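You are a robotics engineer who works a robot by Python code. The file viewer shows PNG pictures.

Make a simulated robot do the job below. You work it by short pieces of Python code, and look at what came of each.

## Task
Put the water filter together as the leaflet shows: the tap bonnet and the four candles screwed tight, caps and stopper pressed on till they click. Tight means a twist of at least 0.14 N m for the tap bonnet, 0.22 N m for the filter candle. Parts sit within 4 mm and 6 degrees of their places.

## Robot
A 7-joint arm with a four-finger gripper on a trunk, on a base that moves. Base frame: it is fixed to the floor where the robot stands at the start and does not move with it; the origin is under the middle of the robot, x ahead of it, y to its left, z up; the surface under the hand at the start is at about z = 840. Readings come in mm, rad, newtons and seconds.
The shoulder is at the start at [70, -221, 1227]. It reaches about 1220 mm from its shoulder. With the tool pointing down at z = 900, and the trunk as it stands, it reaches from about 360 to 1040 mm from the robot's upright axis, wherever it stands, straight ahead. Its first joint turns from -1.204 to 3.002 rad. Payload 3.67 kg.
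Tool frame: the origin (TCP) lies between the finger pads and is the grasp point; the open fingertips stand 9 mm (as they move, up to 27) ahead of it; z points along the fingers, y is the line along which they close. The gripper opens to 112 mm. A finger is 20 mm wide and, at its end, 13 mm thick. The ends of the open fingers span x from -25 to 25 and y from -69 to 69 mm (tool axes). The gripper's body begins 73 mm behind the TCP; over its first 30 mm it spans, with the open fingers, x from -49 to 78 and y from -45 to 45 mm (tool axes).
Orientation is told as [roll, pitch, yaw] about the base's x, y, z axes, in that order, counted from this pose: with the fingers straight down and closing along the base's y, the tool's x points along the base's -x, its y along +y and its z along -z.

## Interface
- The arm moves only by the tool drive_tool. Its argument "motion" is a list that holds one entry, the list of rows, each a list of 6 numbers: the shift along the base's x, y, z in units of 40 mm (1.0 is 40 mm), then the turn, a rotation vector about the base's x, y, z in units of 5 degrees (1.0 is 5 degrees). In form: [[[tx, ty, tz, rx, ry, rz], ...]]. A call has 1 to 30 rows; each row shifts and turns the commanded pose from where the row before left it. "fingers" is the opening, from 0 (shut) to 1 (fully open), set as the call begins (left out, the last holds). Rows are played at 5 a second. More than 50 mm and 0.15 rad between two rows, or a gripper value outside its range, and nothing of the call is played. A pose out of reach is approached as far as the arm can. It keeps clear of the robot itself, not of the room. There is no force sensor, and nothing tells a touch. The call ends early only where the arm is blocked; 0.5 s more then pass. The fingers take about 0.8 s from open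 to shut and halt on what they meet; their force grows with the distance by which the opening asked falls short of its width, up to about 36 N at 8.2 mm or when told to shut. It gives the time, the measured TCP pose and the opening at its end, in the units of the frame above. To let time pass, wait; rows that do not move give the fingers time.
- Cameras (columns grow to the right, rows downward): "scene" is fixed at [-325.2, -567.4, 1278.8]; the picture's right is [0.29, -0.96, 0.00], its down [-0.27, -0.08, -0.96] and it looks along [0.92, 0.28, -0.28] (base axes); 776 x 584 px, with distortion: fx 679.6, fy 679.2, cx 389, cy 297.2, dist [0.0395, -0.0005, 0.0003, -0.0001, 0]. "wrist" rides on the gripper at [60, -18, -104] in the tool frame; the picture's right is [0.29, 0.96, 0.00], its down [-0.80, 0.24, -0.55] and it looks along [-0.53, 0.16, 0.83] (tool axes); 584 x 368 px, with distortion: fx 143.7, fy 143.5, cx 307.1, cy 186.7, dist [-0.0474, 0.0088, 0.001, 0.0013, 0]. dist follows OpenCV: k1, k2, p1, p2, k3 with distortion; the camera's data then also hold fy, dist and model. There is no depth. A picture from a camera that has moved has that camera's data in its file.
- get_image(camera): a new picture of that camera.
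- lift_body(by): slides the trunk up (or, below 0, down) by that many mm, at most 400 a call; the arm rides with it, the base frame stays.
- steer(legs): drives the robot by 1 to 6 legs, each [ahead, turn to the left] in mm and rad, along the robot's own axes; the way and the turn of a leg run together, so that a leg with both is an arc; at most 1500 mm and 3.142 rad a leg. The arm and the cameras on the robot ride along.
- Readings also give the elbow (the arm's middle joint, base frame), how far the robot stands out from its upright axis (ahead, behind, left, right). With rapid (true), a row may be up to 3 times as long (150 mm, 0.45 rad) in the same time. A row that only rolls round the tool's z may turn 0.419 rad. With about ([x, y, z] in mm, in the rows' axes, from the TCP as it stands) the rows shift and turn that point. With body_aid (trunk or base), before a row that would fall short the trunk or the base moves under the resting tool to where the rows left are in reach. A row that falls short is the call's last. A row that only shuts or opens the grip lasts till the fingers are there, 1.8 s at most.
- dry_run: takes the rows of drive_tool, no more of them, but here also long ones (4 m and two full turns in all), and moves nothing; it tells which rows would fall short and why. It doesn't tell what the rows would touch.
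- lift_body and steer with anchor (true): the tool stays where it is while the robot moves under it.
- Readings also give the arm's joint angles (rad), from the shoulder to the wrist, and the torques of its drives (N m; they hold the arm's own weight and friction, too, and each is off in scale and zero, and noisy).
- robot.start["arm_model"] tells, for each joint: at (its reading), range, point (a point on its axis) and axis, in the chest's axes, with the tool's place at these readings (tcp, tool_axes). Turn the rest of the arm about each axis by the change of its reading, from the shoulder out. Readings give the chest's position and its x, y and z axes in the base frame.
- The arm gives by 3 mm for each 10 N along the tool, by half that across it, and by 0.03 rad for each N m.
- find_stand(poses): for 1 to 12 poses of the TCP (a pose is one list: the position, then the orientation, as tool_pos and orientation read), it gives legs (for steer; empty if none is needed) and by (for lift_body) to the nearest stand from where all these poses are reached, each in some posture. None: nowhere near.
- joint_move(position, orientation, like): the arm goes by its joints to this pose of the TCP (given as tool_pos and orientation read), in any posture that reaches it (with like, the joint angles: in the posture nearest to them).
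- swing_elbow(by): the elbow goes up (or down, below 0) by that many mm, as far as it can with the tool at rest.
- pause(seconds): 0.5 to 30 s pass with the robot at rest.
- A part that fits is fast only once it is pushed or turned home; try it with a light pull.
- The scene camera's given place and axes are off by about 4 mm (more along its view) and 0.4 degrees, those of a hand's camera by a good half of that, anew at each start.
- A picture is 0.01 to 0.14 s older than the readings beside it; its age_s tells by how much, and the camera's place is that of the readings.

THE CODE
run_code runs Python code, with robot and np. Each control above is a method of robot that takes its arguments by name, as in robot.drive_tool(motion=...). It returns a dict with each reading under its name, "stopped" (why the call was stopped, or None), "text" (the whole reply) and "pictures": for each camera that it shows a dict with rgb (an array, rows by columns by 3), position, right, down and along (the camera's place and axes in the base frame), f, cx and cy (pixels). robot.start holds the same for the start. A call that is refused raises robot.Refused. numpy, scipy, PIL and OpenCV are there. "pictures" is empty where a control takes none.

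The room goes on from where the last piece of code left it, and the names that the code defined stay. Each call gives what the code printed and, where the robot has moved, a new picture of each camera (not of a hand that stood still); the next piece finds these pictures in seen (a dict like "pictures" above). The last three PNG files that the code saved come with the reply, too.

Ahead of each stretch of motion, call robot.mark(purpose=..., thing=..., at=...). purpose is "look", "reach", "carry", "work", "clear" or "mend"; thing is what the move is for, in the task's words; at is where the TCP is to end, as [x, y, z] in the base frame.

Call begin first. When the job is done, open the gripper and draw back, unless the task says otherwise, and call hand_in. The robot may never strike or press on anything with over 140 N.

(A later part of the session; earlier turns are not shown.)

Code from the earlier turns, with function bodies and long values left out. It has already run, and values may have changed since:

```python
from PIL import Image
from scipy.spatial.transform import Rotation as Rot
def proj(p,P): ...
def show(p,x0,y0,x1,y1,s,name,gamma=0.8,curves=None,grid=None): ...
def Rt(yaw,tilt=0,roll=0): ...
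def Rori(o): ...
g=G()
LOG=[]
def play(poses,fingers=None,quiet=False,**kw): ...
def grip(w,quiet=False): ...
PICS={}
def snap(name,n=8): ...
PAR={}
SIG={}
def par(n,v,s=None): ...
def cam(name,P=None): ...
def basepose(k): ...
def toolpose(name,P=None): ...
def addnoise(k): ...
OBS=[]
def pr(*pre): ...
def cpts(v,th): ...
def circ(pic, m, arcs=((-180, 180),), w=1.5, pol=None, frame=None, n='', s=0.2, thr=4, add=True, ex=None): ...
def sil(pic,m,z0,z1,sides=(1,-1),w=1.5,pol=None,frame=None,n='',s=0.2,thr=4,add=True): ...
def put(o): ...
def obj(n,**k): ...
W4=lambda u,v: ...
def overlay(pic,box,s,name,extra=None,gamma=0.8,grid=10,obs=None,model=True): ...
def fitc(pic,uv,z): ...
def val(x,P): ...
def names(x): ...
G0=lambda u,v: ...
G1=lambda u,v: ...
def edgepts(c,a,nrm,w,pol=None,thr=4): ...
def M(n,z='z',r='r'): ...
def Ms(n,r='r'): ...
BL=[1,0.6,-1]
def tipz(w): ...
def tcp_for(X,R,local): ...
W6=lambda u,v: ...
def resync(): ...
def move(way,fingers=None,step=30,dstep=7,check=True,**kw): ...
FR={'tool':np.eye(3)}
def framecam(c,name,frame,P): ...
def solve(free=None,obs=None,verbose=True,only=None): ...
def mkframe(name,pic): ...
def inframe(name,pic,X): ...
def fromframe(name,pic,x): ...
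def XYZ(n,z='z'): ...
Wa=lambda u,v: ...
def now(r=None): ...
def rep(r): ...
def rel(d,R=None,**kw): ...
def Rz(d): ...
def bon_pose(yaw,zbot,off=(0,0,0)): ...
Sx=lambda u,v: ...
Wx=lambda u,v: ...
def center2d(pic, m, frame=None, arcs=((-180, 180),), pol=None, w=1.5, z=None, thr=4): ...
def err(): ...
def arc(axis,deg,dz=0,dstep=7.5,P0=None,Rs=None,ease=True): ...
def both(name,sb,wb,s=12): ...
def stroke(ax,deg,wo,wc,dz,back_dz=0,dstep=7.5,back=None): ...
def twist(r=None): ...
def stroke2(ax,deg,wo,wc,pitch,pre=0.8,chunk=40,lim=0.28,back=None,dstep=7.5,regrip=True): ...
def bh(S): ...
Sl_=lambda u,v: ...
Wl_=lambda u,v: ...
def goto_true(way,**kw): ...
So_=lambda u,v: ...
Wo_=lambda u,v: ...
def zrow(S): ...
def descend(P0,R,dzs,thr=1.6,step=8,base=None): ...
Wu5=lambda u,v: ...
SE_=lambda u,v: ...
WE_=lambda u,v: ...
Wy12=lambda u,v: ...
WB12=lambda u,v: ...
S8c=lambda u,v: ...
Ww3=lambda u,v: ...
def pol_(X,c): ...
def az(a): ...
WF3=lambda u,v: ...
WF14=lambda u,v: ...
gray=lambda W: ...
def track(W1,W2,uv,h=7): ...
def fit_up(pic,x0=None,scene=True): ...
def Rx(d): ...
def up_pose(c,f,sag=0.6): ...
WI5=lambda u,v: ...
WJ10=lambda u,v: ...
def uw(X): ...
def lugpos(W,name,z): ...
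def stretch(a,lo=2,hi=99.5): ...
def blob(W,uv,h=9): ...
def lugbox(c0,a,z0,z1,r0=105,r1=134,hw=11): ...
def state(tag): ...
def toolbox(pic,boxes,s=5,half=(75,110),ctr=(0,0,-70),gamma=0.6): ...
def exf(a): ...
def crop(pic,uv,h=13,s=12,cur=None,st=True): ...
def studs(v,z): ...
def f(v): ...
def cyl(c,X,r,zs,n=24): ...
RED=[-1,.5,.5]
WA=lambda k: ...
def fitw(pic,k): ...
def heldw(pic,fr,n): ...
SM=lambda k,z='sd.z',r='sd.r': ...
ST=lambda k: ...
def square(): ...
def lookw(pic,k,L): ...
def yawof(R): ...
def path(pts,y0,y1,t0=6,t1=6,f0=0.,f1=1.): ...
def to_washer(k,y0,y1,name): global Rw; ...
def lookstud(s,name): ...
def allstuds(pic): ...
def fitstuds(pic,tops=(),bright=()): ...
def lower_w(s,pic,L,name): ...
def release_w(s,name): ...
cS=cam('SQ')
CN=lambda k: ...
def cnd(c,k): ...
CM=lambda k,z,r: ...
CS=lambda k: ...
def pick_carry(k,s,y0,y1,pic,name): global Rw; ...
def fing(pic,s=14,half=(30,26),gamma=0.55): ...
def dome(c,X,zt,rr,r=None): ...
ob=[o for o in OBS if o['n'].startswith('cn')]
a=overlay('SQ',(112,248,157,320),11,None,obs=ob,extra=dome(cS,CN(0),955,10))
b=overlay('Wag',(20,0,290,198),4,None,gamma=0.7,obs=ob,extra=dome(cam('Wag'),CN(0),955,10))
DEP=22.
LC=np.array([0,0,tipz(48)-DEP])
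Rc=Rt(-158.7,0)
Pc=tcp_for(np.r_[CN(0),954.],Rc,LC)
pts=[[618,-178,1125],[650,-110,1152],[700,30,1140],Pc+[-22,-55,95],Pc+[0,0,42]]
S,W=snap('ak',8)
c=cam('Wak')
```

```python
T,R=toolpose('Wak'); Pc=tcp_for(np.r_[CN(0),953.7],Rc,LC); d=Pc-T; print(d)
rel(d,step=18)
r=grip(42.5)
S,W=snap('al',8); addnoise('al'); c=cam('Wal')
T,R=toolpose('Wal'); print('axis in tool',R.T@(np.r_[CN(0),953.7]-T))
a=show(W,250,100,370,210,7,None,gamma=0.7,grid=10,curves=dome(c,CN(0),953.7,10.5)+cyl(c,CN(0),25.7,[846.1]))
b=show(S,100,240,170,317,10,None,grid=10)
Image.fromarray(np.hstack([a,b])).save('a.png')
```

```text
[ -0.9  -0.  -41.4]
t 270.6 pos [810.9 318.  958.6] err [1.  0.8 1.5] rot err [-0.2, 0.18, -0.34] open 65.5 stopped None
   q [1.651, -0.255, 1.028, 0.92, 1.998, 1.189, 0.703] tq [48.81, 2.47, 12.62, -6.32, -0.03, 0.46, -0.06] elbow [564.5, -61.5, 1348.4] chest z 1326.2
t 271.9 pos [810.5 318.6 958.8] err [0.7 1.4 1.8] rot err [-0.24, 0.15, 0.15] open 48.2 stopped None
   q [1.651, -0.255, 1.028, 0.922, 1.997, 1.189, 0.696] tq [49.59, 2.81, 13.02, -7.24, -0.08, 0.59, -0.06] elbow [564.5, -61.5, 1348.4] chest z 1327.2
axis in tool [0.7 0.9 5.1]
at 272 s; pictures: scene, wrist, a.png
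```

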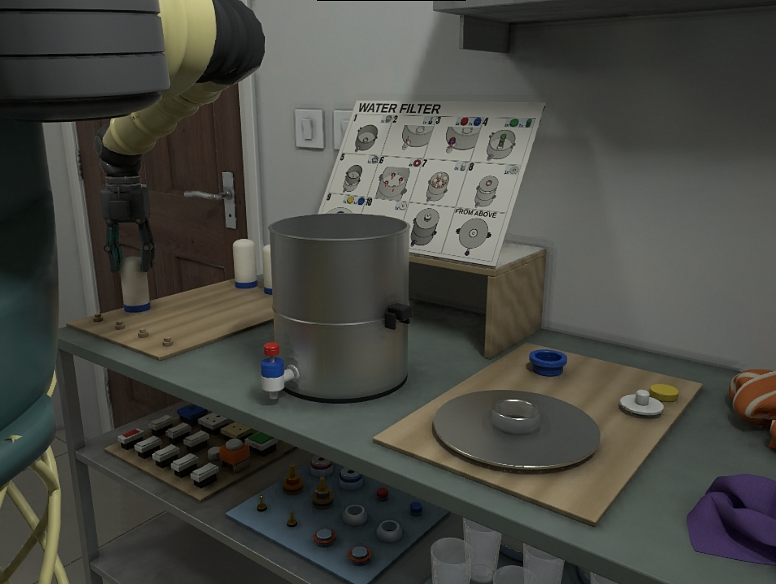

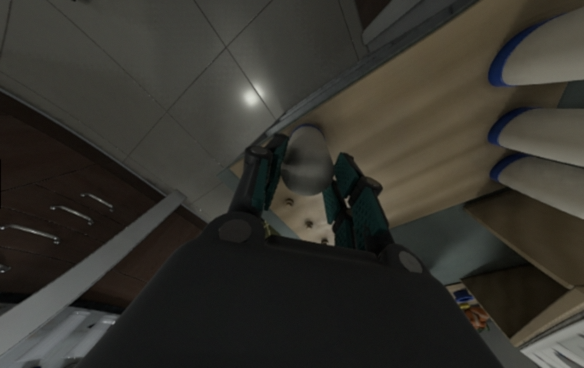

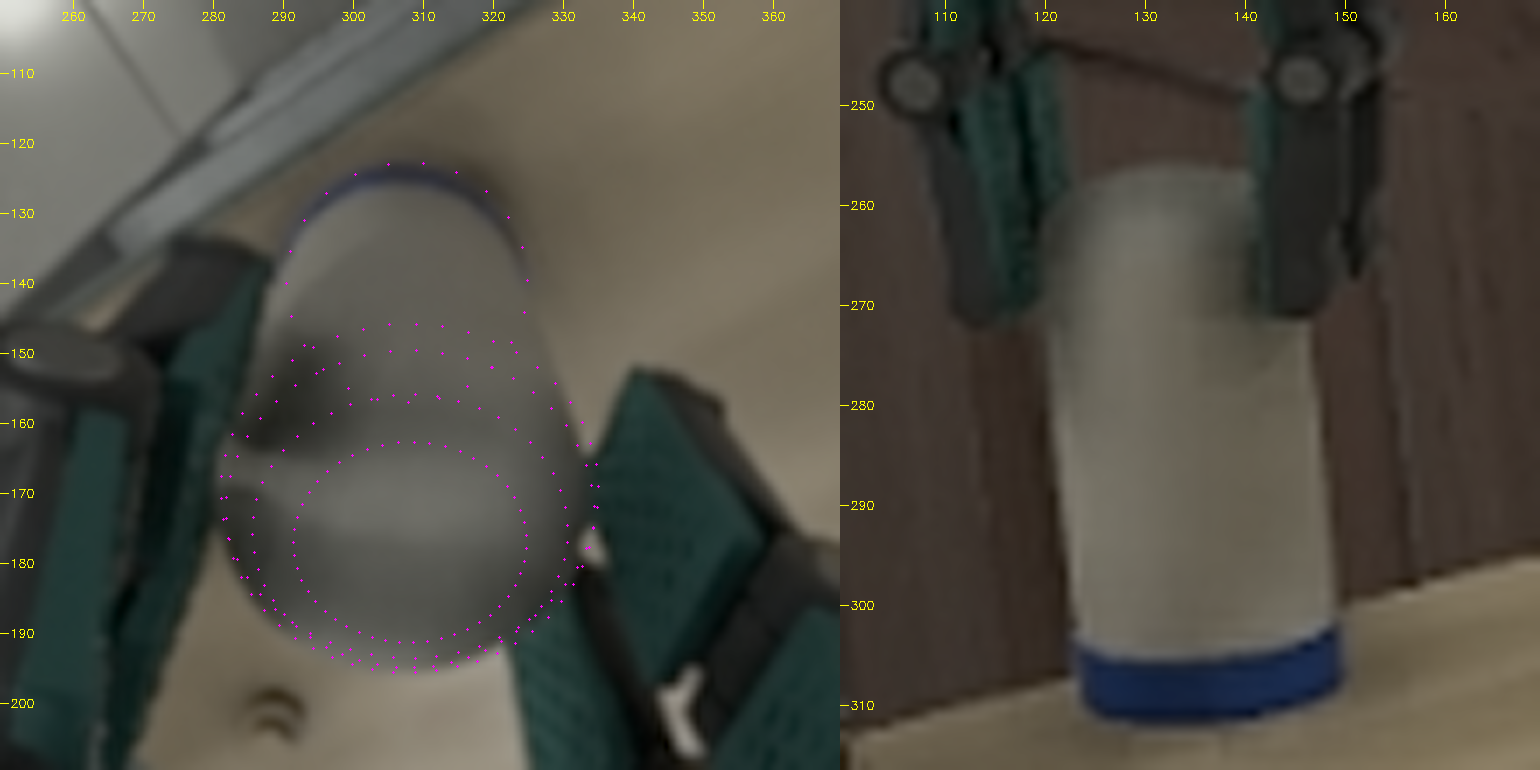

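```python
HB=112.7
tg=square()[2]
robot.mark(purpose='carry',thing='filter candle',at=[round(tg[0]),round(tg[1]),1078])
P=now()[0]
pts=[P+[0,0,25],P+[-35,-70,150],[690,30,1215],[620,-110,1235],[tg[0]+4,tg[1]+15,1232],[tg[0],tg[1],1105+HB]]
goto_true([(p,Rc) for p in pts],step=36)
S,W=snap('am',8); addnoise('am')
T,R=toolpose('Wam'); B=T+R@[0,0,HB]; print('bottom',B); c=cam('Wam'); cs=cam('Sam')
a=show(W,250,80,370,210,6,None,gamma=0.6,grid=10,curves=cyl(c,B,25.7,[B[2]],n=50)+sum([cyl(c,ST(k),4.9,[0,PAR['sd.z']])[1:] for k in range(4)],[]))
u=proj(cs,[B])[0]
b=show(S,u[0]-35,u[1]-68,u[0]+35,u[1]+12,10,None,grid=10,curves=cyl(cs,B,25.7,[B[2],B[2]+13],n=50)+cyl(cs,T+R@[0,0,15],24.7,[T[2]-15],n=50))
Image.fromarray(np.hstack([a[:780],b[:780]])).save('a.png')
```

```text
t 277.4 pos [ 575.1 -226.6 1216. ] err [ 1.5 -0.2  0.1] rot err [-0.16, 0.15, 0.14] open 48.2 stopped None
   q [2.339, 0.937, 0.922, 2.206, 1.925, 1.337, 0.709] tq [29.9, -13.71, 17.63, -4.03, 0.08, 0.35, -0.08] elbow [327.6, -623.8, 1538.7] chest z 1327.1
bottom [ 574.8 -226.9 1103.3]
at 277 s; pictures: scene, wrist, a.png
```

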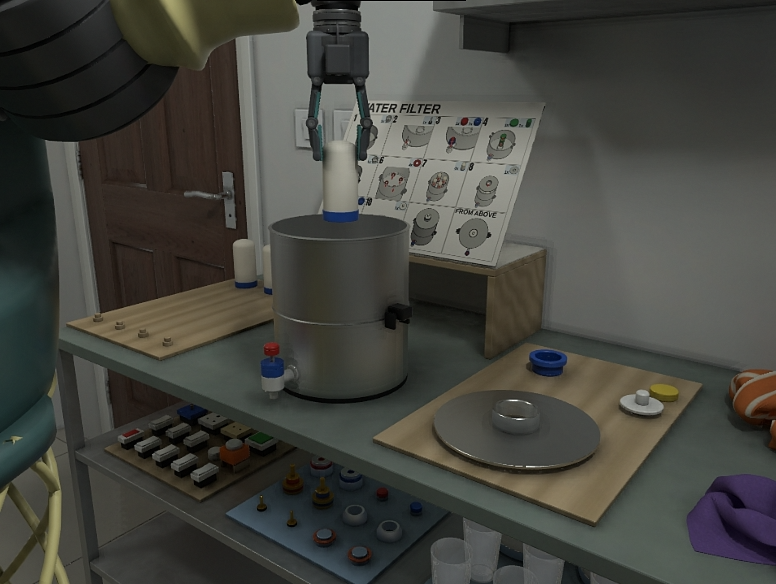

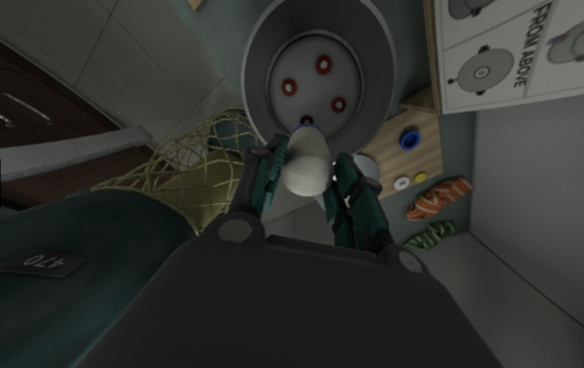

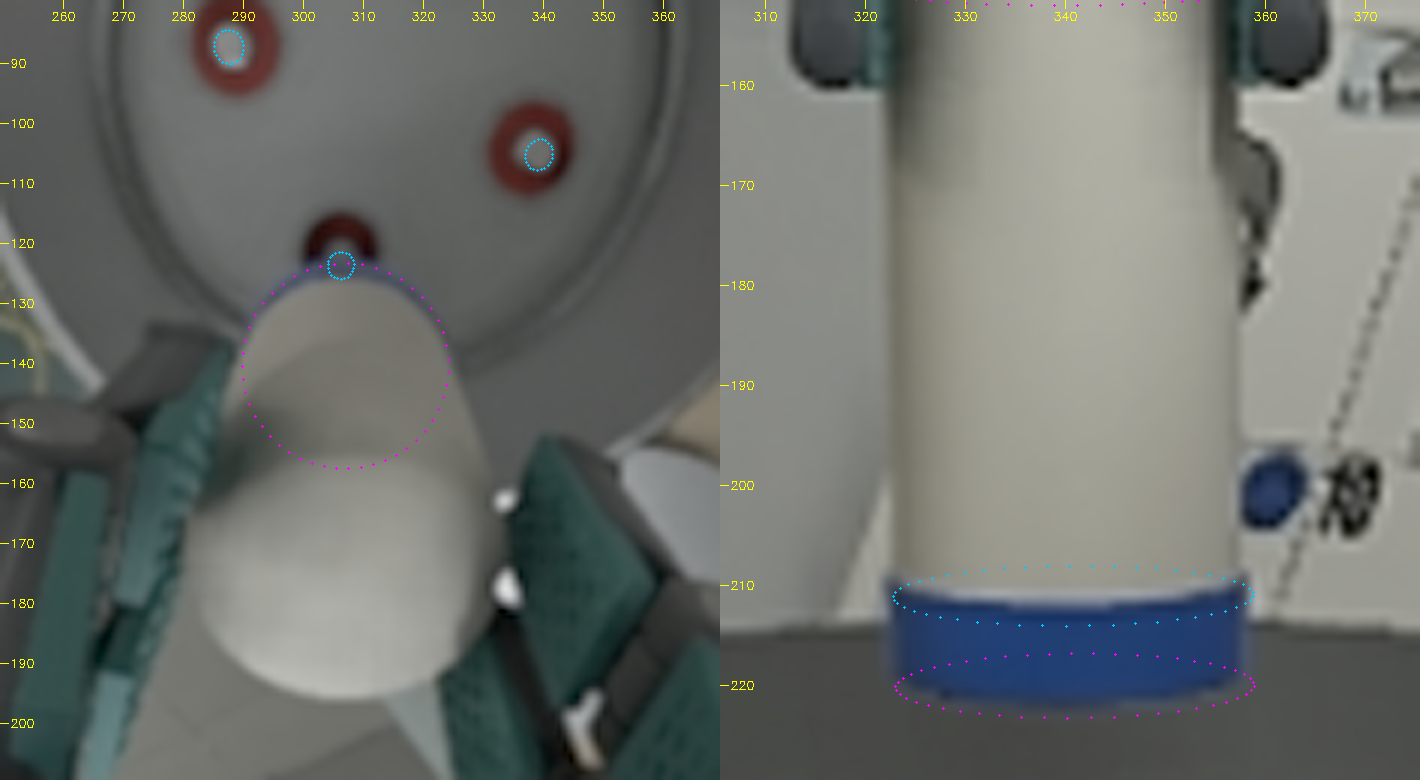

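```python
par('wz.z',957.3)
def fitcand(n,pics,fr,hb):
    T,R=toolpose('W'+pics[0]); x=inframe(fr,'W'+pics[0],T+R@[0,0,hb]); 
    if n+'.x' not in PAR: obj(n,x=x[0],y=x[1],z=x[2])
    for it in range(3):
        w=2.5 if it==0 else 1.3
        for p in pics:
            circ('W'+p,[n+'.x',n+'.y',(n+'.z','cn.h'),'cn.r'],((-60,60),),pol=-1,w=w*.6,frame=fr,n=n+'r',thr=2)
            T,R=toolpose('W'+p)
            if T[2]-hb>1092:
                circ('S'+p,[n+'.x',n+'.y',n+'.z','cn.rb'],((-75,75),),pol=BL,w=w,frame=fr,n=n+'b',thr=2)
                circ('S'+p,[n+'.x',n+'.y',(n+'.z','cn.h'),'cn.r'],((-70,70),),pol=-1,w=w,frame=fr,n=n+'r',thr=2)
                sil('S'+p,[n+'.x',n+'.y','cn.rb'],PAR[n+'.z']+1,PAR[n+'.z']+12,pol=BL,w=w,frame=fr,n=n+'s',thr=2)
        solve(only=pics,verbose=it==2)
    return FR[fr]@XYZ(n)
def fitwash(pic,ks):
    for it in range(2):
        for k in ks:
            circ(pic,[f'wz{k}.x',f'wz{k}.y','wz.z','w.r'],pol=RED,w=2,n=f'wz{k}',thr=1.5,s=0.25)
        solve(only=[pic[1:]],verbose=it==1)
par('cn.h',13.3,1.0); SIG['cn.r']=0; SIG['cn.rb']=0
for k in range(4): obj(f'wz{k}',x=ST(k)[0],y=ST(k)[1])
fitwash('Waj',(0,1,2,3)); fitwash('Waf',(0,2,3)); fitwash('Wab',(0,3)); fitwash('Wam',(0,1,3))
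pr('wz')
mkframe('c0','Wam')
L0=fitcand('hc0',['am'],'c0',HB); print('bottom in tool',L0); pr('cn.h','namp','namr','hc0')
print(fromframe('c0','Wam',XYZ('hc0')),square()[2])
ob=[o for o in OBS if o['pic'][1:]=='am']
a=overlay('Wam',(260,50,360,180),6,None,gamma=0.6,obs=ob); b=overlay('Sam',(310,170,380,235),12,None,obs=ob)
Image.fromarray(np.hstack([a[:780],b[:780]])).save('a.png')
```

```text
Waj:sd0t 0.13; Waj:sd1t 0.10; Waj:sd2t 0.11; Waj:sd3t 0.19; Waj:wz0 0.18; Waj:wz1 0.30; Waj:wz2 0.32; Waj:wz3 0.18
Waf:wz0 0.24; Waf:wz2 0.29; Waf:wz3 0.24
Wab:sd1 0.49; Wab:sd2 0.28; Wab:sd0t 0.06; Wab:sd3t 0.22; Wab:wz0 0.25; Wab:wz3 0.23
Wam:wz0 0.19; Wam:wz1 0.24; Wam:wz3 0.24
wz.z=958.25±0.54  wz0.x=679.51±0.22  wz0.y=-183.84±0.19  wz1.x=606.63±0.26  wz1.y=-152.05±0.27  wz2.x=574.34±0.26  wz2.y=-224.56±0.23  wz3.x=647.40±0.19  wz3.y=-256.76±0.21
Wam:wz0 0.19; Wam:wz1 0.24; Wam:wz3 0.24; Wam:hc0r 0.12; Sam:hc0b 0.22; Sam:hc0r 0.12; Sam:hc0s 0.59
bottom in tool [  0.4  -0.6 111.1]
cn.h=13.84±0.15
namp0=-0.20±0.32  namp1=-0.05±0.27  namp2=0.42±0.46
namr0=-0.00±0.00  namr1=-0.00±0.00  namr2=-0.00±0.00
hc0.x=-0.14±0.17  hc0.y=0.35±0.17  hc0.z=-111.05±0.58
[ 574.7 -226.3 1105.4] [ 574.4 -225.   970.9]
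at 277 s; pictures: a.png
```

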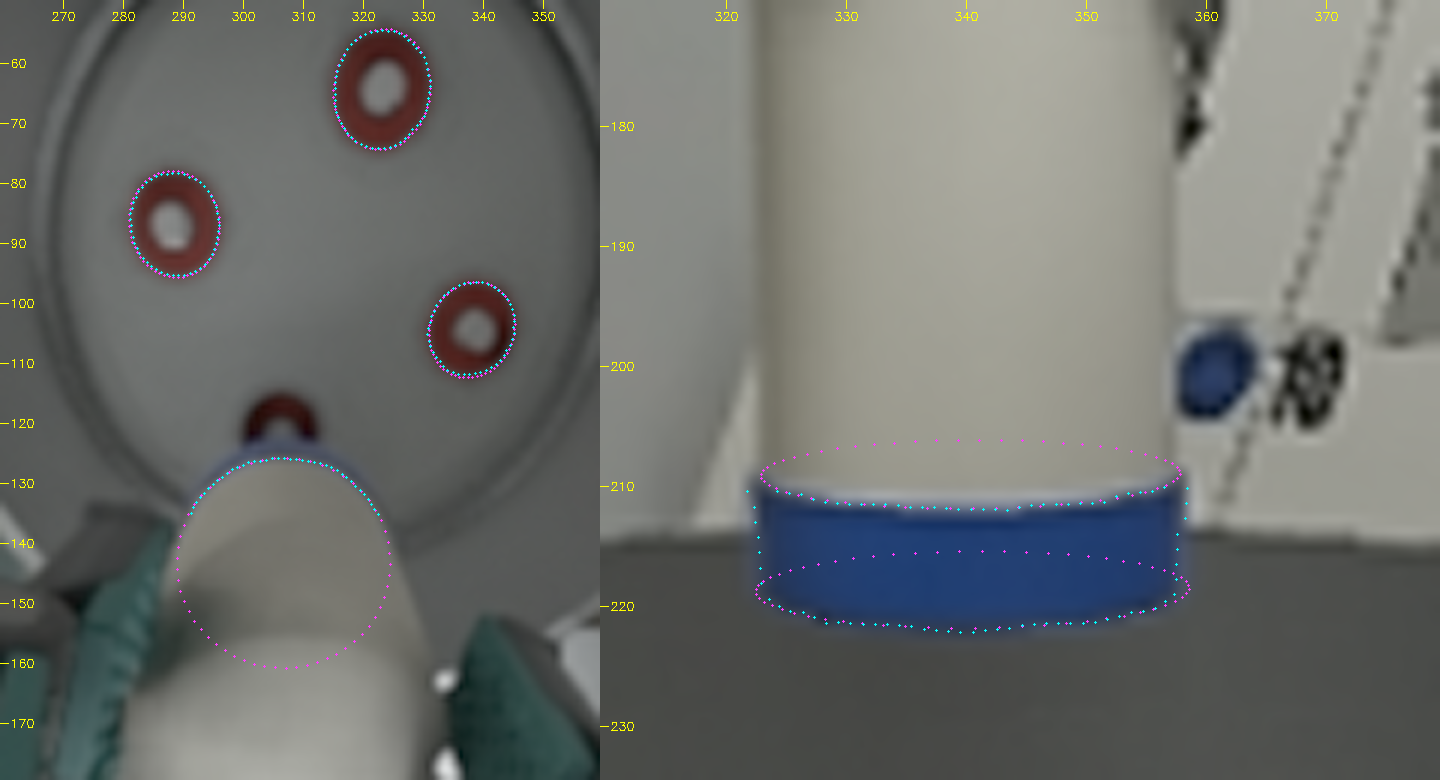

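```python
L0=np.array([0.4,-0.6,111.6])
T,R=toolpose('Wam'); B=T+R@L0; d=square()[2]+[0,0,6]-B; print(d)
rel(d,step=28)
S,W=snap('an',6); addnoise('an')
fitwash('Wan',(0,1,3)); fitcand('hc0',['an'],'c0',HB)
T,R=toolpose('Wan'); print('bottom',T+R@L0,fromframe('c0','Wan',XYZ('hc0')),'stud',square()[2]); pr('nanp')
overlay('Wan',(230,10,400,200),5,'a.png',gamma=0.6,obs=[o for o in OBS if o['pic']=='Wan'])
```

```text
[  -0.3    1.3 -127.9]
t 279.0 pos [ 573.6 -224.6 1089.9] err [0.4 0.5 1.9] rot err [-0.19, 0.17, 0.09] open 48.2 stopped None
   q [2.168, 0.909, 0.826, 2.238, 1.71, 1.166, 0.791] tq [30.86, -10.38, 16.37, -1.73, -0.15, 0.39, -0.06] elbow [368.0, -616.1, 1496.3] chest z 1327.7
Wan:wz0 0.20; Wan:wz1 0.33; Wan:wz3 0.18
Wan:wz0 0.20; Wan:wz1 0.33; Wan:wz3 0.18; Wan:hc0r 0.28
bottom [ 573.6 -224.3  978.6] [ 573.3 -224.4  979.2] stud [ 574.4 -225.   970.9]
nanp0=0.10±0.25  nanp1=-0.01±0.25  nanp2=0.30±0.37
at 279 s; pictures: scene, wrist, a.png
```

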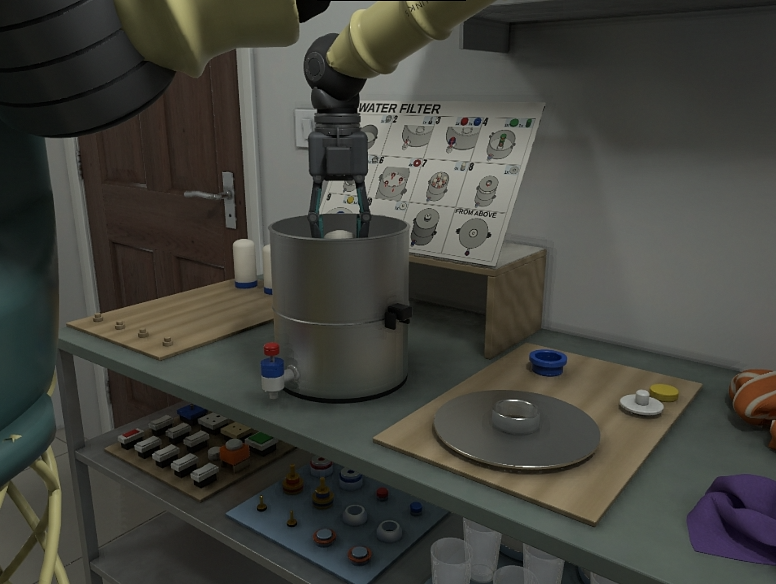

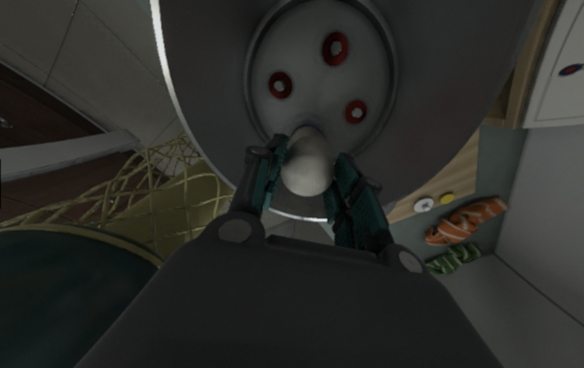

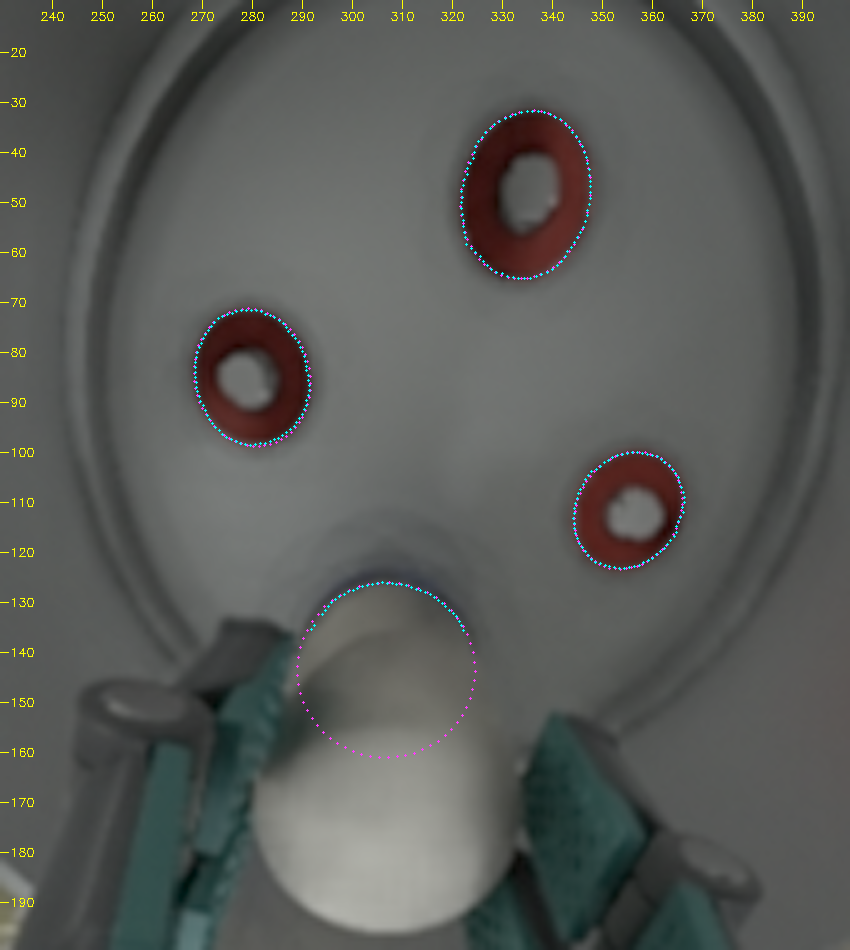

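```python
Y2=-158.7; Rs_=Rt(Y2+26,0)
T,R=toolpose('Wan'); base0=err()[2]
Bn=T+Rz(26)@R@L0; d=square()[2]-Bn; print(d)
P0=g.P+[d[0],d[1],0]
move([(P0+[0,0,-6],Rs_)],step=8,quiet=True)
P,Rn=now(); e=square()[2]-(P+Rn@L0); print('left',e,err())
if np.hypot(*e[:2])>0.6: P0=P0+[e[0]*.6,e[1]*.6,0]
rr=descend(P0,Rs_,[-10,-13,-16,-19,-22],thr=1.7,step=5,base=base0)
P,Rn=now(); print('bottom',P+Rn@L0)
```

```text
[ 1.  -0.6 -7.7]
left [-2.5  0.2 -0.2] [2.1 0.5 0.6]
-10 pos [ 573.9 -224.8 1078.6] err [1.2 0.9 0.6] give -1.2 rot [-0.43, -0.34, -0.12] tq [31.42, -9.87, 15.46, -1.93, -0.07, 0.39, -0.13] 48.2 None
-13 pos [ 574.5 -225.2 1076.4] err [1.8 0.5 1.4] give -0.5 rot [-0.34, -0.24, -0.1] tq [31.74, -9.87, 15.03, -2.39, -0.15, 0.31, 0.08] 48.2 None
-16 pos [ 574.6 -225.2 1076.4] err [1.8 0.5 4.4] give 2.5 rot [-0.38, -0.29, -0.09] tq [25.64, -10.8, 12.56, -1.27, -0.25, -0.23, -0.06] 48.2 None
bottom [ 574.9 -225.2  964.8]
at 282 s; pictures: scene, wrist
```

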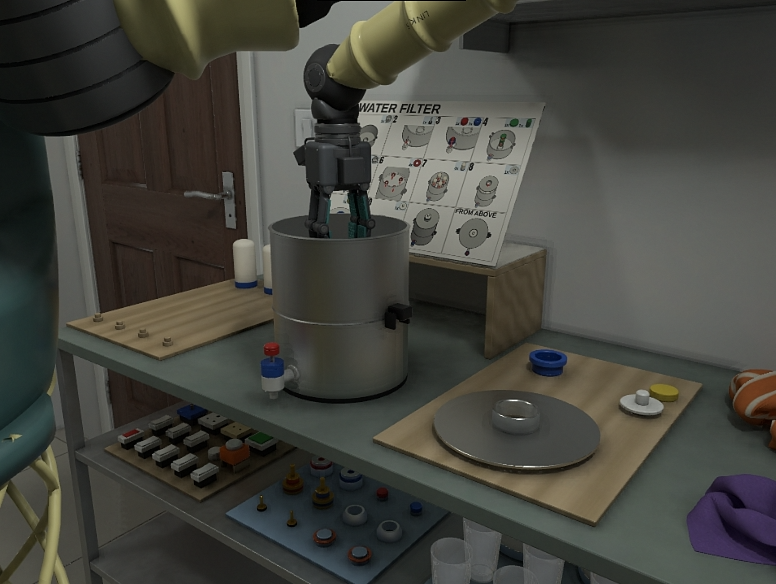

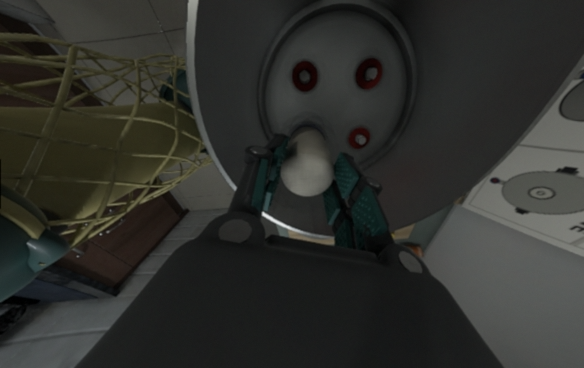

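```python
def clear(e,w,dl,nb=False):
    # stud at (56.57,0); tool -x outward at angle dl; TCP shifted inward by e
    R2=np.array([[np.cos(np.radians(dl)),-np.sin(np.radians(dl))],[np.sin(np.radians(dl)),np.cos(np.radians(dl))]])
    pts=[(sx*x-e,sy*(w/2+y),r) for sx in(1,-1) for sy in(1,-1) for x,y,r in((25,13,0),(5,13,0),(15,11.5,6.5),(25,0,0))]
    A=np.array(pts); X=A[:,:2]@R2.T+[56.57,0]
    wall=(101.8-np.linalg.norm(X,axis=1)-A[:,2]).min()
    n=min((np.linalg.norm(X-[0,s*56.57],axis=1)-A[:,2]-24.8).min() for s in(1,-1))
    return wall,n
for e in (0,6,8,9,10,12,15):
    w0=48.2 if e==0 else 49.3
    out=[]
    for w in (w0,w0+5.5):
        ds=np.arange(0,100); cl=np.array([clear(e,w,d) for d in ds]); bad=np.where(cl[:,0]<1.8)[0]; m=ds[bad[0]]-1 if len(bad) else 99
        out.append((int(m),round(cl[:m+1,1].min(),1)))
    print(e,out)
for L in LOG:
    if 80<L['time_s']<135 and 900<L['tool_pos'][2]<935 and abs(L['tool_pos'][1]+150)<30:
        Rm=Rori(L['orientation']); print(L['time_s'],round(yawof(L['cR']),1),round(np.degrees(Rot.from_matrix(Rm@L['cR'].T).as_rotvec())[2],2),L['joint torques'][6],L['opening'],end=' | ')
```

```text
0 [(37, np.float64(10.1)), (27, np.float64(7.5))]
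6 [(66, np.float64(6.4)), (46, np.float64(4.3))]
8 [(82, np.float64(5.1)), (52, np.float64(3.0))]
9 [(81, np.float64(4.5)), (54, np.float64(2.4))]
10 [(81, np.float64(3.8)), (57, np.float64(1.7))]
12 [(80, np.float64(2.4)), (61, np.float64(0.4))]
15 [(78, np.float64(0.3)), (66, np.float64(-1.6))]
81.9 38.0 -0.12 0.06 39.6 | 82.5 38.0 -0.12 0.06 33.2 | 84.5 -22.0 0.21 0.08 33.2 | 86.3 -82.0 0.08 -0.11 33.2 | 87.0 -82.0 -0.22 -0.11 39.6 | 90.5 38.0 0.12 0.04 39.6 | 91.1 38.0 0.12 -0.01 34.1 | 93.1 -22.0 0.14 -0.04 34.1 | 95.1 -82.0 0.02 0.03 34.1 | 95.9 -82.0 -0.03 0.1 40.7 | 99.5 38.0 0.02 -0.01 40.7 | 100.3 38.0 0.03 0.03 33.6 | 102.3 -22.0 0.12 0.07 33.0 | 104.2 -82.0 0.13 -0.05 33.0 | 104.9 -82.0 0.07 -0.07 39.7 | 108.5 38.0 -0.13 0.2 39.7 | 109.1 38.0 -0.11 0.01 33.2 | 110.4 8.0 0.09 0.03 33.2 | 111.7 -22.0 0.15 0.03 33.2 | 112.8 -52.0 -0.02 0.06 33.2 | 113.9 -82.0 0.16 0.11 33.2 | 114.5 -82.0 0.15 0.1 39.5 | 118.1 38.0 0.04 0.07 39.5 | 118.7 38.0 0.0 0.02 33.5 | 120.0 8.0 0.24 0.22 33.5 | 121.3 -22.0 0.46 0.12 32.6 | 122.5 -52.0 0.31 0.11 33.7 | 123.8 -82.0 -0.07 -0.05 33.6 | 124.3 -82.0 -0.25 -0.02 33.2 | 127.1 -88.0 0.72 0.3 33.2 | 128.0 -94.0 0.95 0.71 33.7 | 128.5 -91.0 -0.48 -0.15 33.7 | 129.3 -91.0 0.04 0.02 38.5 |
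at 282 s; pictures: none, as the robot has not moved
```

```python
robot.mark(purpose='work',thing='filter candle',at=[574,-225,1072])
ax0=g.P[:2].copy()
r=play(arc(ax0,-53,0.6,dstep=8.4),quiet=True); print(twist(),now()[0],r['joint angles'],r['joint torques'])
S,W=snap('ao',4); addnoise('ao')
show(S,280,140,400,250,8,'a.png',gamma=0.6)
```

```text
(-0.06, 0.18, array([2.7, 0.7, 3.5])) [ 575.4 -224.9 1076.1] [2.152, 0.897, 0.808, 2.234, 1.686, 1.145, 1.272] [28.47, -10.77, 13.95, -0.81, 0.5, -0.46, -0.06]
at 284 s; pictures: scene, wrist, a.png
```

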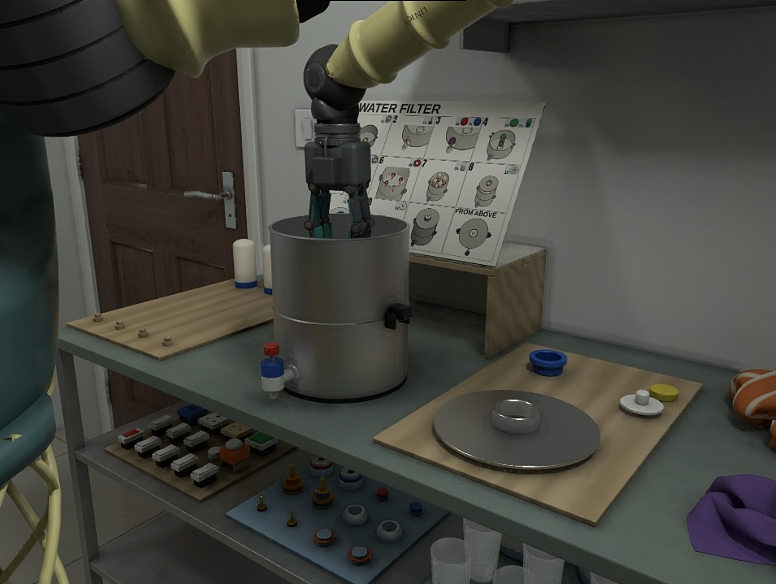

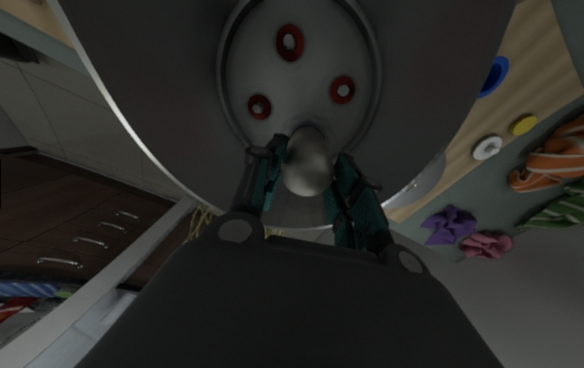

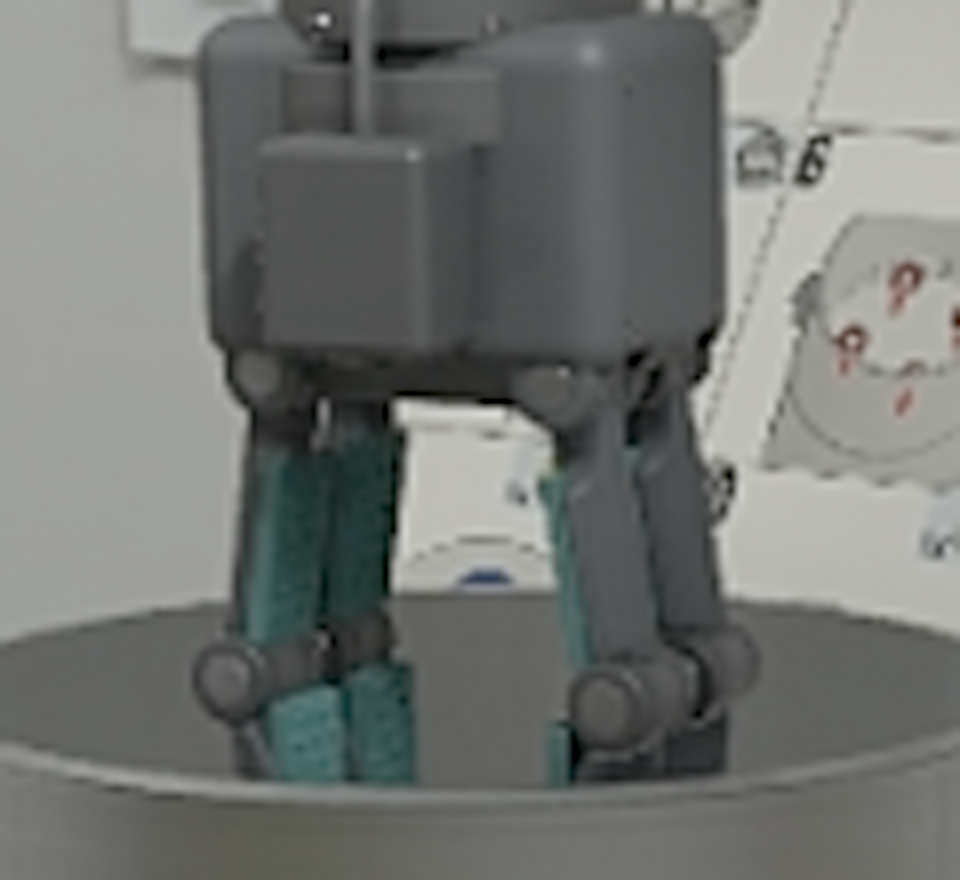

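```python
def cpose(ax,Y,dl,e,z): return (np.r_[np.array(ax)-e*az(Y+dl)[:2],z],Rt(Y+dl,0))
def sweep(ax,Y,d0,d1,e0,e1,z0,z1,dstep=8.4,ease=True):
    n=max(1,int(np.ceil(abs(d1-d0)/dstep-1e-6))); w=np.ones(n)
    if ease and n>3: w=np.r_[0.5,np.ones(n-1),0.5]
    s=np.cumsum(w)/w.sum()
    return [cpose(ax,Y,d0+(d1-d0)*f,e0+(e1-e0)*min(1,2*f),z0+(z1-z0)*f) for f in s]
AX=np.array([573.0,-225.5]); print(g.P,yawof(g.R))
grip(55,quiet=True); print('free',err())
r=play(sweep(AX,Y2,-27,60,0,12,g.P[2],1074.0))
S,W=snap('ap',6); addnoise('ap'); c=cam('Wap'); X=square()[2]
T,R=toolpose('Wap'); print('stud axis in tool',R.T@(np.r_[X[:2],1072]-T))
a=show(W,230,90,400,250,5,None,gamma=0.6,grid=10,curves=dome(c,X,1072,10.5)[:2]+cyl(c,X,25.7,[964.5]))
b=show(S,285,170,385,250,10,None,gamma=0.6)
Image.fromarray(np.hstack([a,b])).save('a.png')
```

```text
[ 572.8 -225.7 1072.6] 174.3
free [2.5 0.5 0.8]
t 287.2 pos [ 576.2 -212.  1074.6] err [1.4 1.7 0.6] rot err [-0.02, -0.3, 0.01] open 54.7 stopped None
   q [2.115, 0.892, 0.855, 2.232, 1.672, 1.157, -0.22] tq [31.84, -8.91, 15.33, -1.99, -0.12, 0.32, 0.12] elbow [380.8, -605.8, 1489.2] chest z 1325.5
stud axis in tool [-13.2   0.2   2.6]
at 287 s; pictures: scene, wrist, a.png
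```

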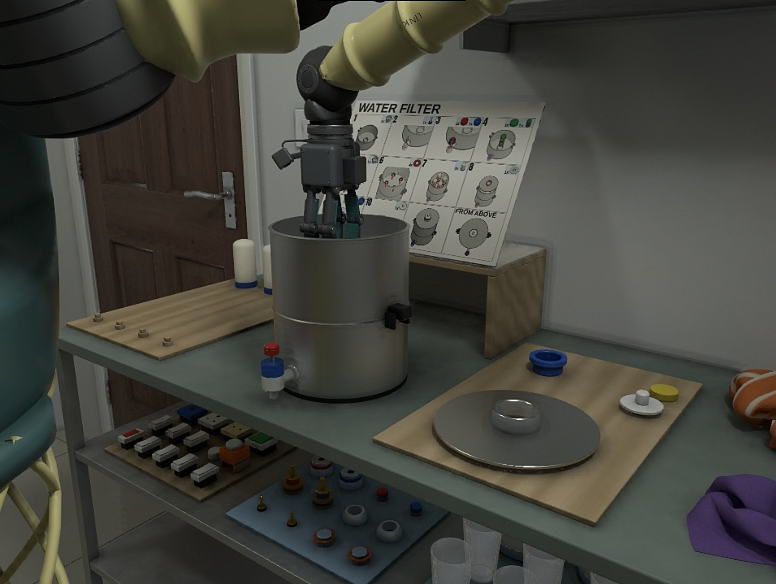

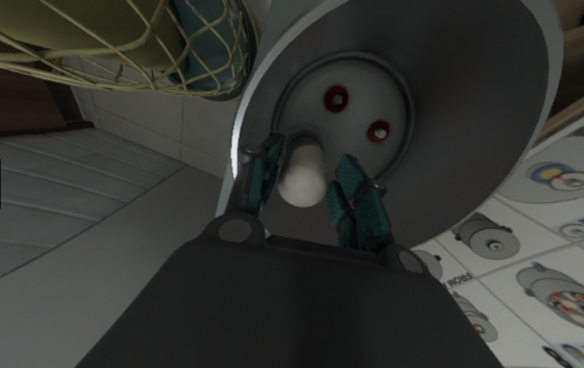

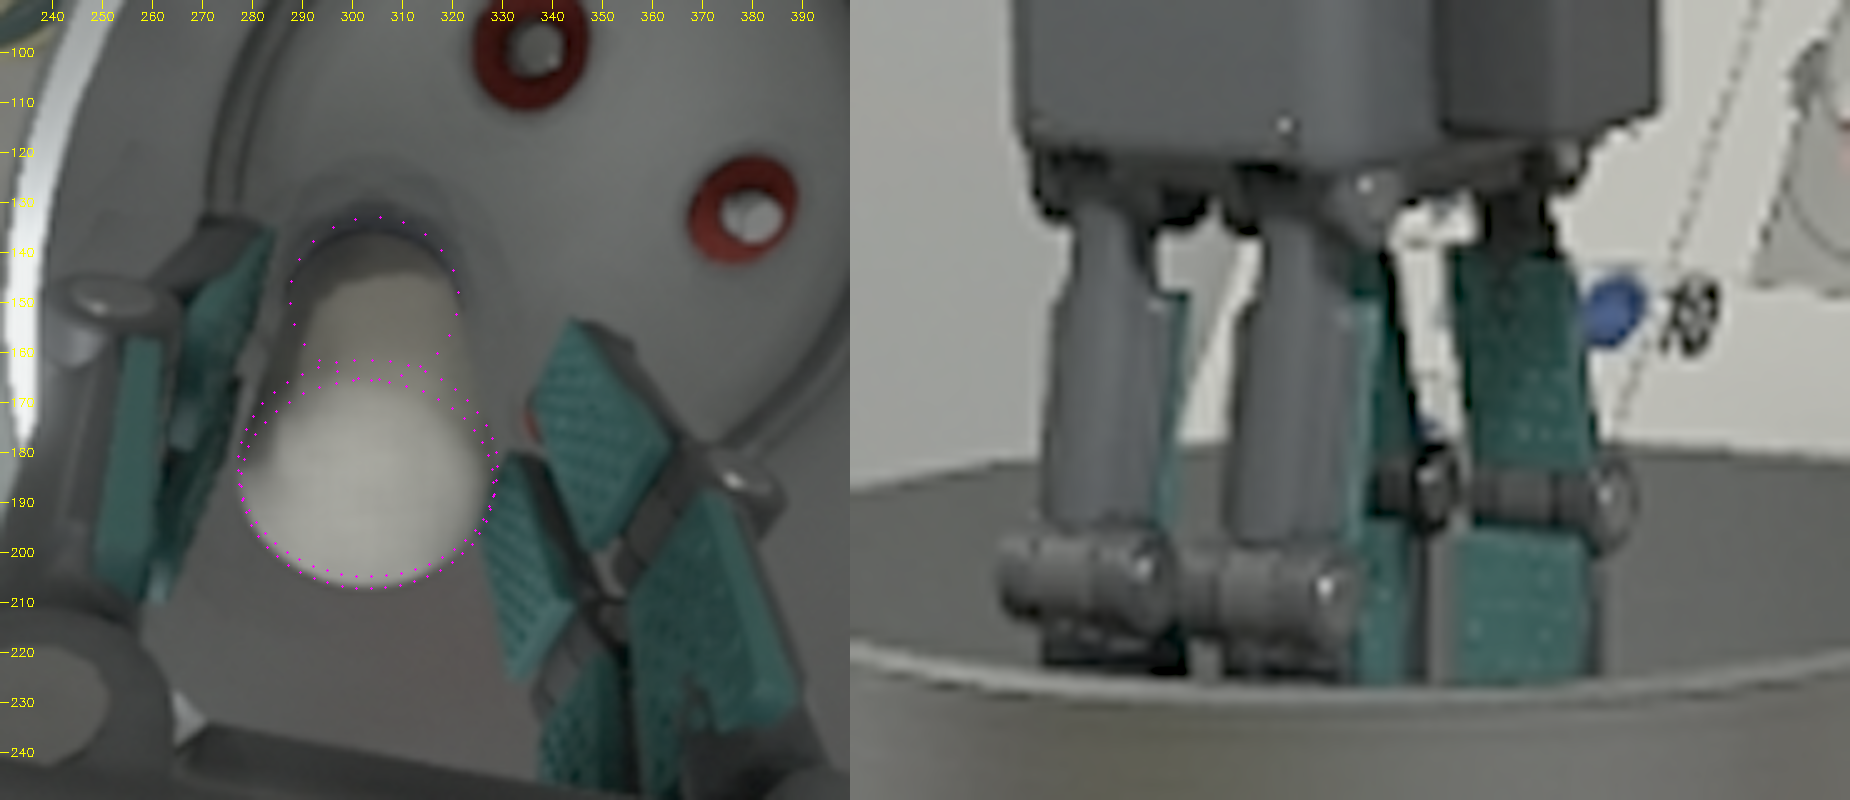

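```python
AX=np.array([572.8,-225.8])
def st(tag=''):
    r=g.last; t=twist(); P,Rn=now(); print(tag,'tq7',t[0],'yawerr',t[1],'err',t[2],'open',r['opening'],'tq',r['joint torques'][:6],r['stopped']); return t
r=play([cpose(AX,Y2,60,12,1074.0)]*3,44.5,quiet=True); st('grip')
play(sweep(AX,Y2,60,0,12,12,1074,1073.0,ease=False),quiet=True); st('0')
play(sweep(AX,Y2,0,-60,12,12,1073,1072.6,ease=False),quiet=True); st('-60')
S,W=snap('aq',6); addnoise('aq'); c=cam('Waq'); X=square()[2]
a=show(W,230,90,400,250,5,None,gamma=0.6,grid=10,curves=dome(c,X,1071.3,10.5)[:2]+cyl(c,X,25.7,[963.8]))
b=show(S,285,170,385,250,10,None,gamma=0.6)
Image.fromarray(np.hstack([a,b])).save('a.png')
```

```text
grip tq7 -0.05 yawerr 0.13 err [2.7 1.  0.8] open 48.4 tq [32.16, -9.52, 15.54, -0.51, 0.17, 0.0] None
0 tq7 0.14 yawerr -0.07 err [2.  0.4 1.6] open 48.4 tq [29.46, -8.51, 13.48, -0.35, 0.19, 0.39] None
-60 tq7 0.06 yawerr -0.33 err [2.2 1.1 1.7] open 48.4 tq [30.17, -10.0, 14.78, -2.36, 0.15, -0.07] None
at 292 s; pictures: scene, wrist, a.png
```

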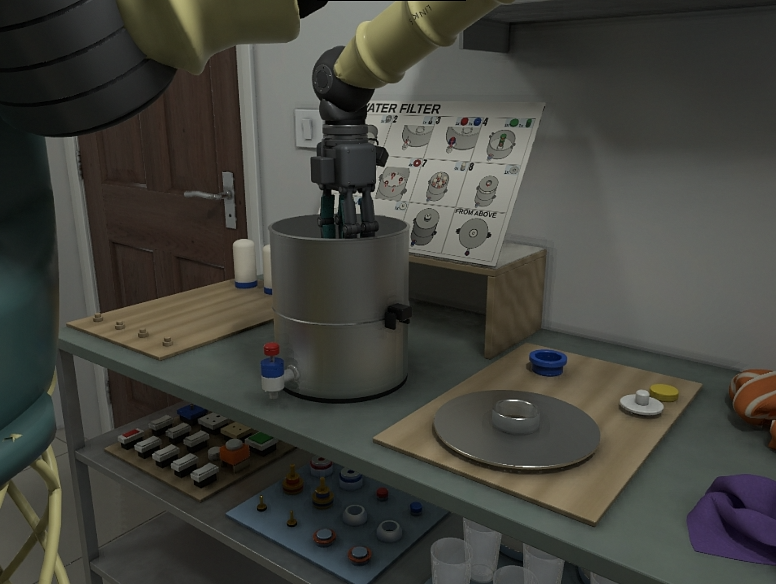

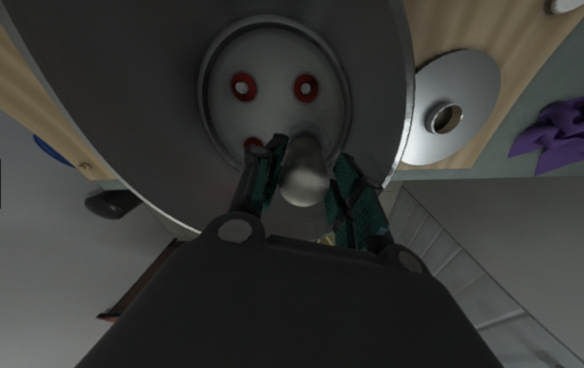

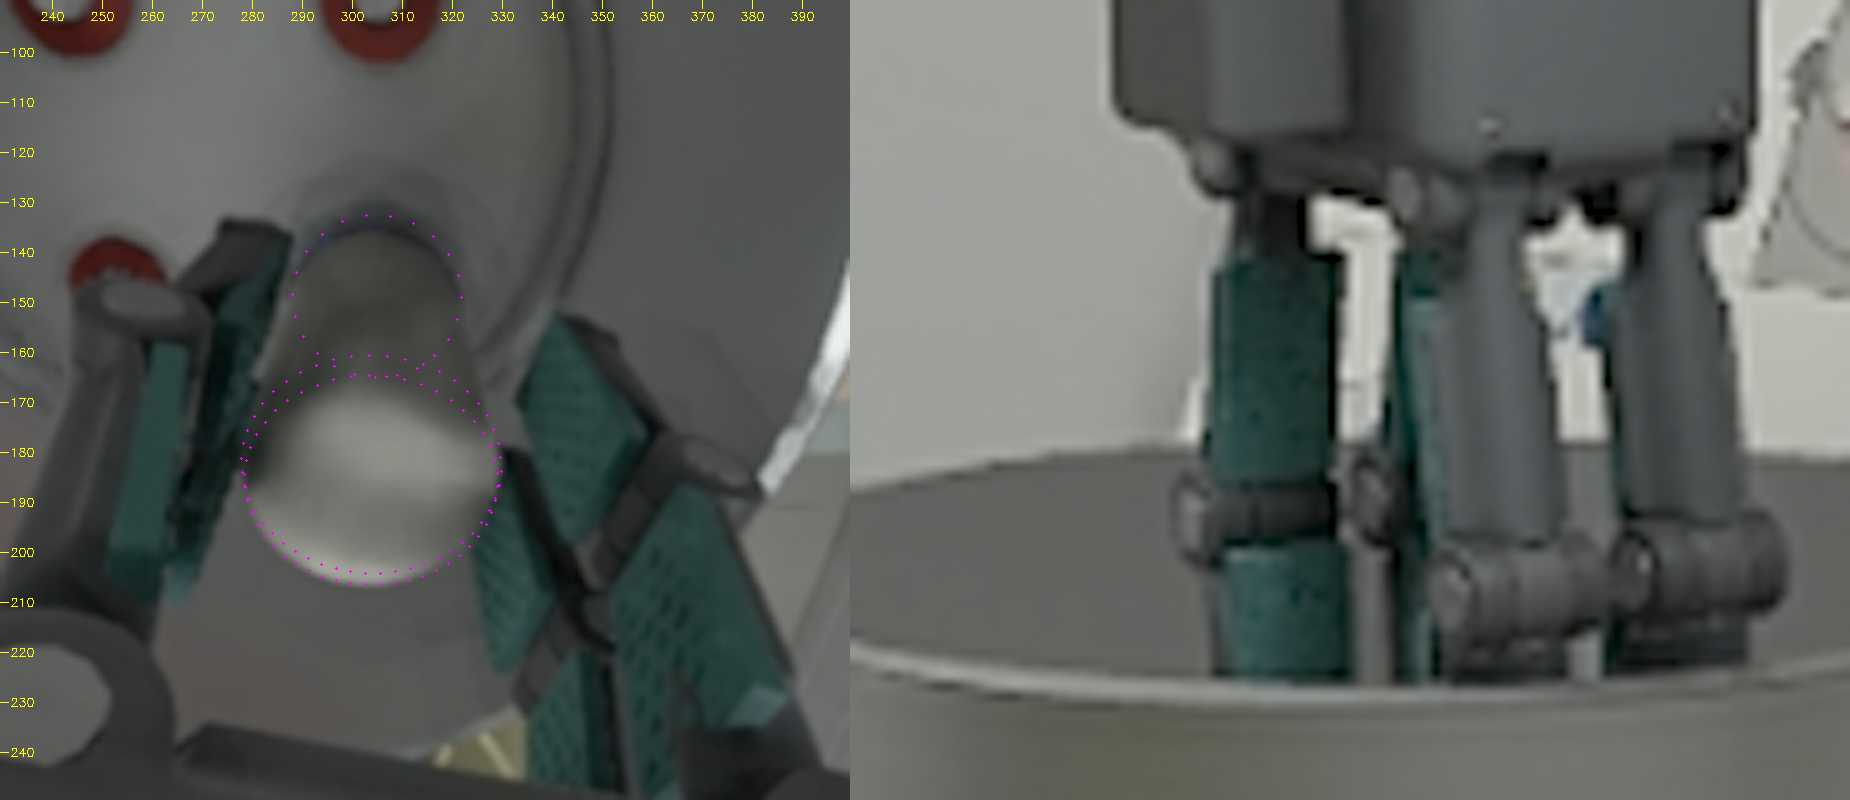

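```python
class C: pass
C.tot=173.
def cstroke(ax,Y,dm,e,z,wc=46.5,chunks=1,lim=0.2,dcur=None,ecur=None):
    d0=-dm if dcur is None else dcur; e0=e if ecur is None else ecur
    back=sweep(ax,Y,d0,dm,e0,e,g.P[2],z)
    play([(g.P,g.R)]*2+back,55,quiet=True); ef=err()
    ds=np.linspace(dm,-dm,chunks+1); zs=np.linspace(z-0.5,z-0.5-2*2*dm/360,chunks+1); zs[0]=z
    for i in range(chunks):
        rows=sweep(ax,Y,ds[i],ds[i+1],e,e,zs[i],zs[i+1],ease=chunks==1)
        if i==0: play([(g.P,g.R)]*2+rows,wc,quiet=True)
        else: play(rows,quiet=True)
        C.tot+=2*dm/chunks; C.d=ds[i+1]
        t=st(f'total {C.tot:.0f} free {ef}')
        if t[0]>lim or g.last['stopped']: return True
    return False
for i in range(3):
    if cstroke(AX,Y2,60,12,1074.0): break
def clook(name,s):
    S,W=snap(name,6); addnoise(name); c=cam('W'+name); X=square()[s]; zt=1072.3-C.tot/180
    a=show(W,230,90,400,250,5,None,gamma=0.6,grid=10,curves=dome(c,X,zt,10.5)[:2]+cyl(c,X,25.7,[zt-107.5]))
    b=show(S,250,200,430,400,4,None,gamma=0.8,curves=[(proj(cam('S'+name),cpts([PAR['uc.x'],PAR['uc.y'],PAR['uc.z'],101.8],np.linspace(0,2*np.pi,50))),(255,0,255))])
    Image.fromarray(np.hstack([a,b])).save('a.png')
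clook('ar',2)
```

```text
total 293 free [1.5 0.6 2.6] tq7 -0.05 yawerr -0.26 err [2.2 0.7 1.4] open 49.2 tq [29.81, -9.83, 13.69, -0.53, 0.36, 0.13] None
total 413 free [2.1 2.6 0.9] tq7 -0.08 yawerr -0.17 err [2.3 1.8 1.5] open 49.2 tq [30.88, -11.29, 15.22, 0.57, 0.13, -0.08] None
total 533 free [2.2 1.5 0.9] tq7 0.04 yawerr -0.34 err [2.2 0.2 1.8] open 48.9 tq [29.0, -11.21, 14.43, -2.27, 0.19, -0.6] None
at 318 s; pictures: scene, wrist, a.png
```

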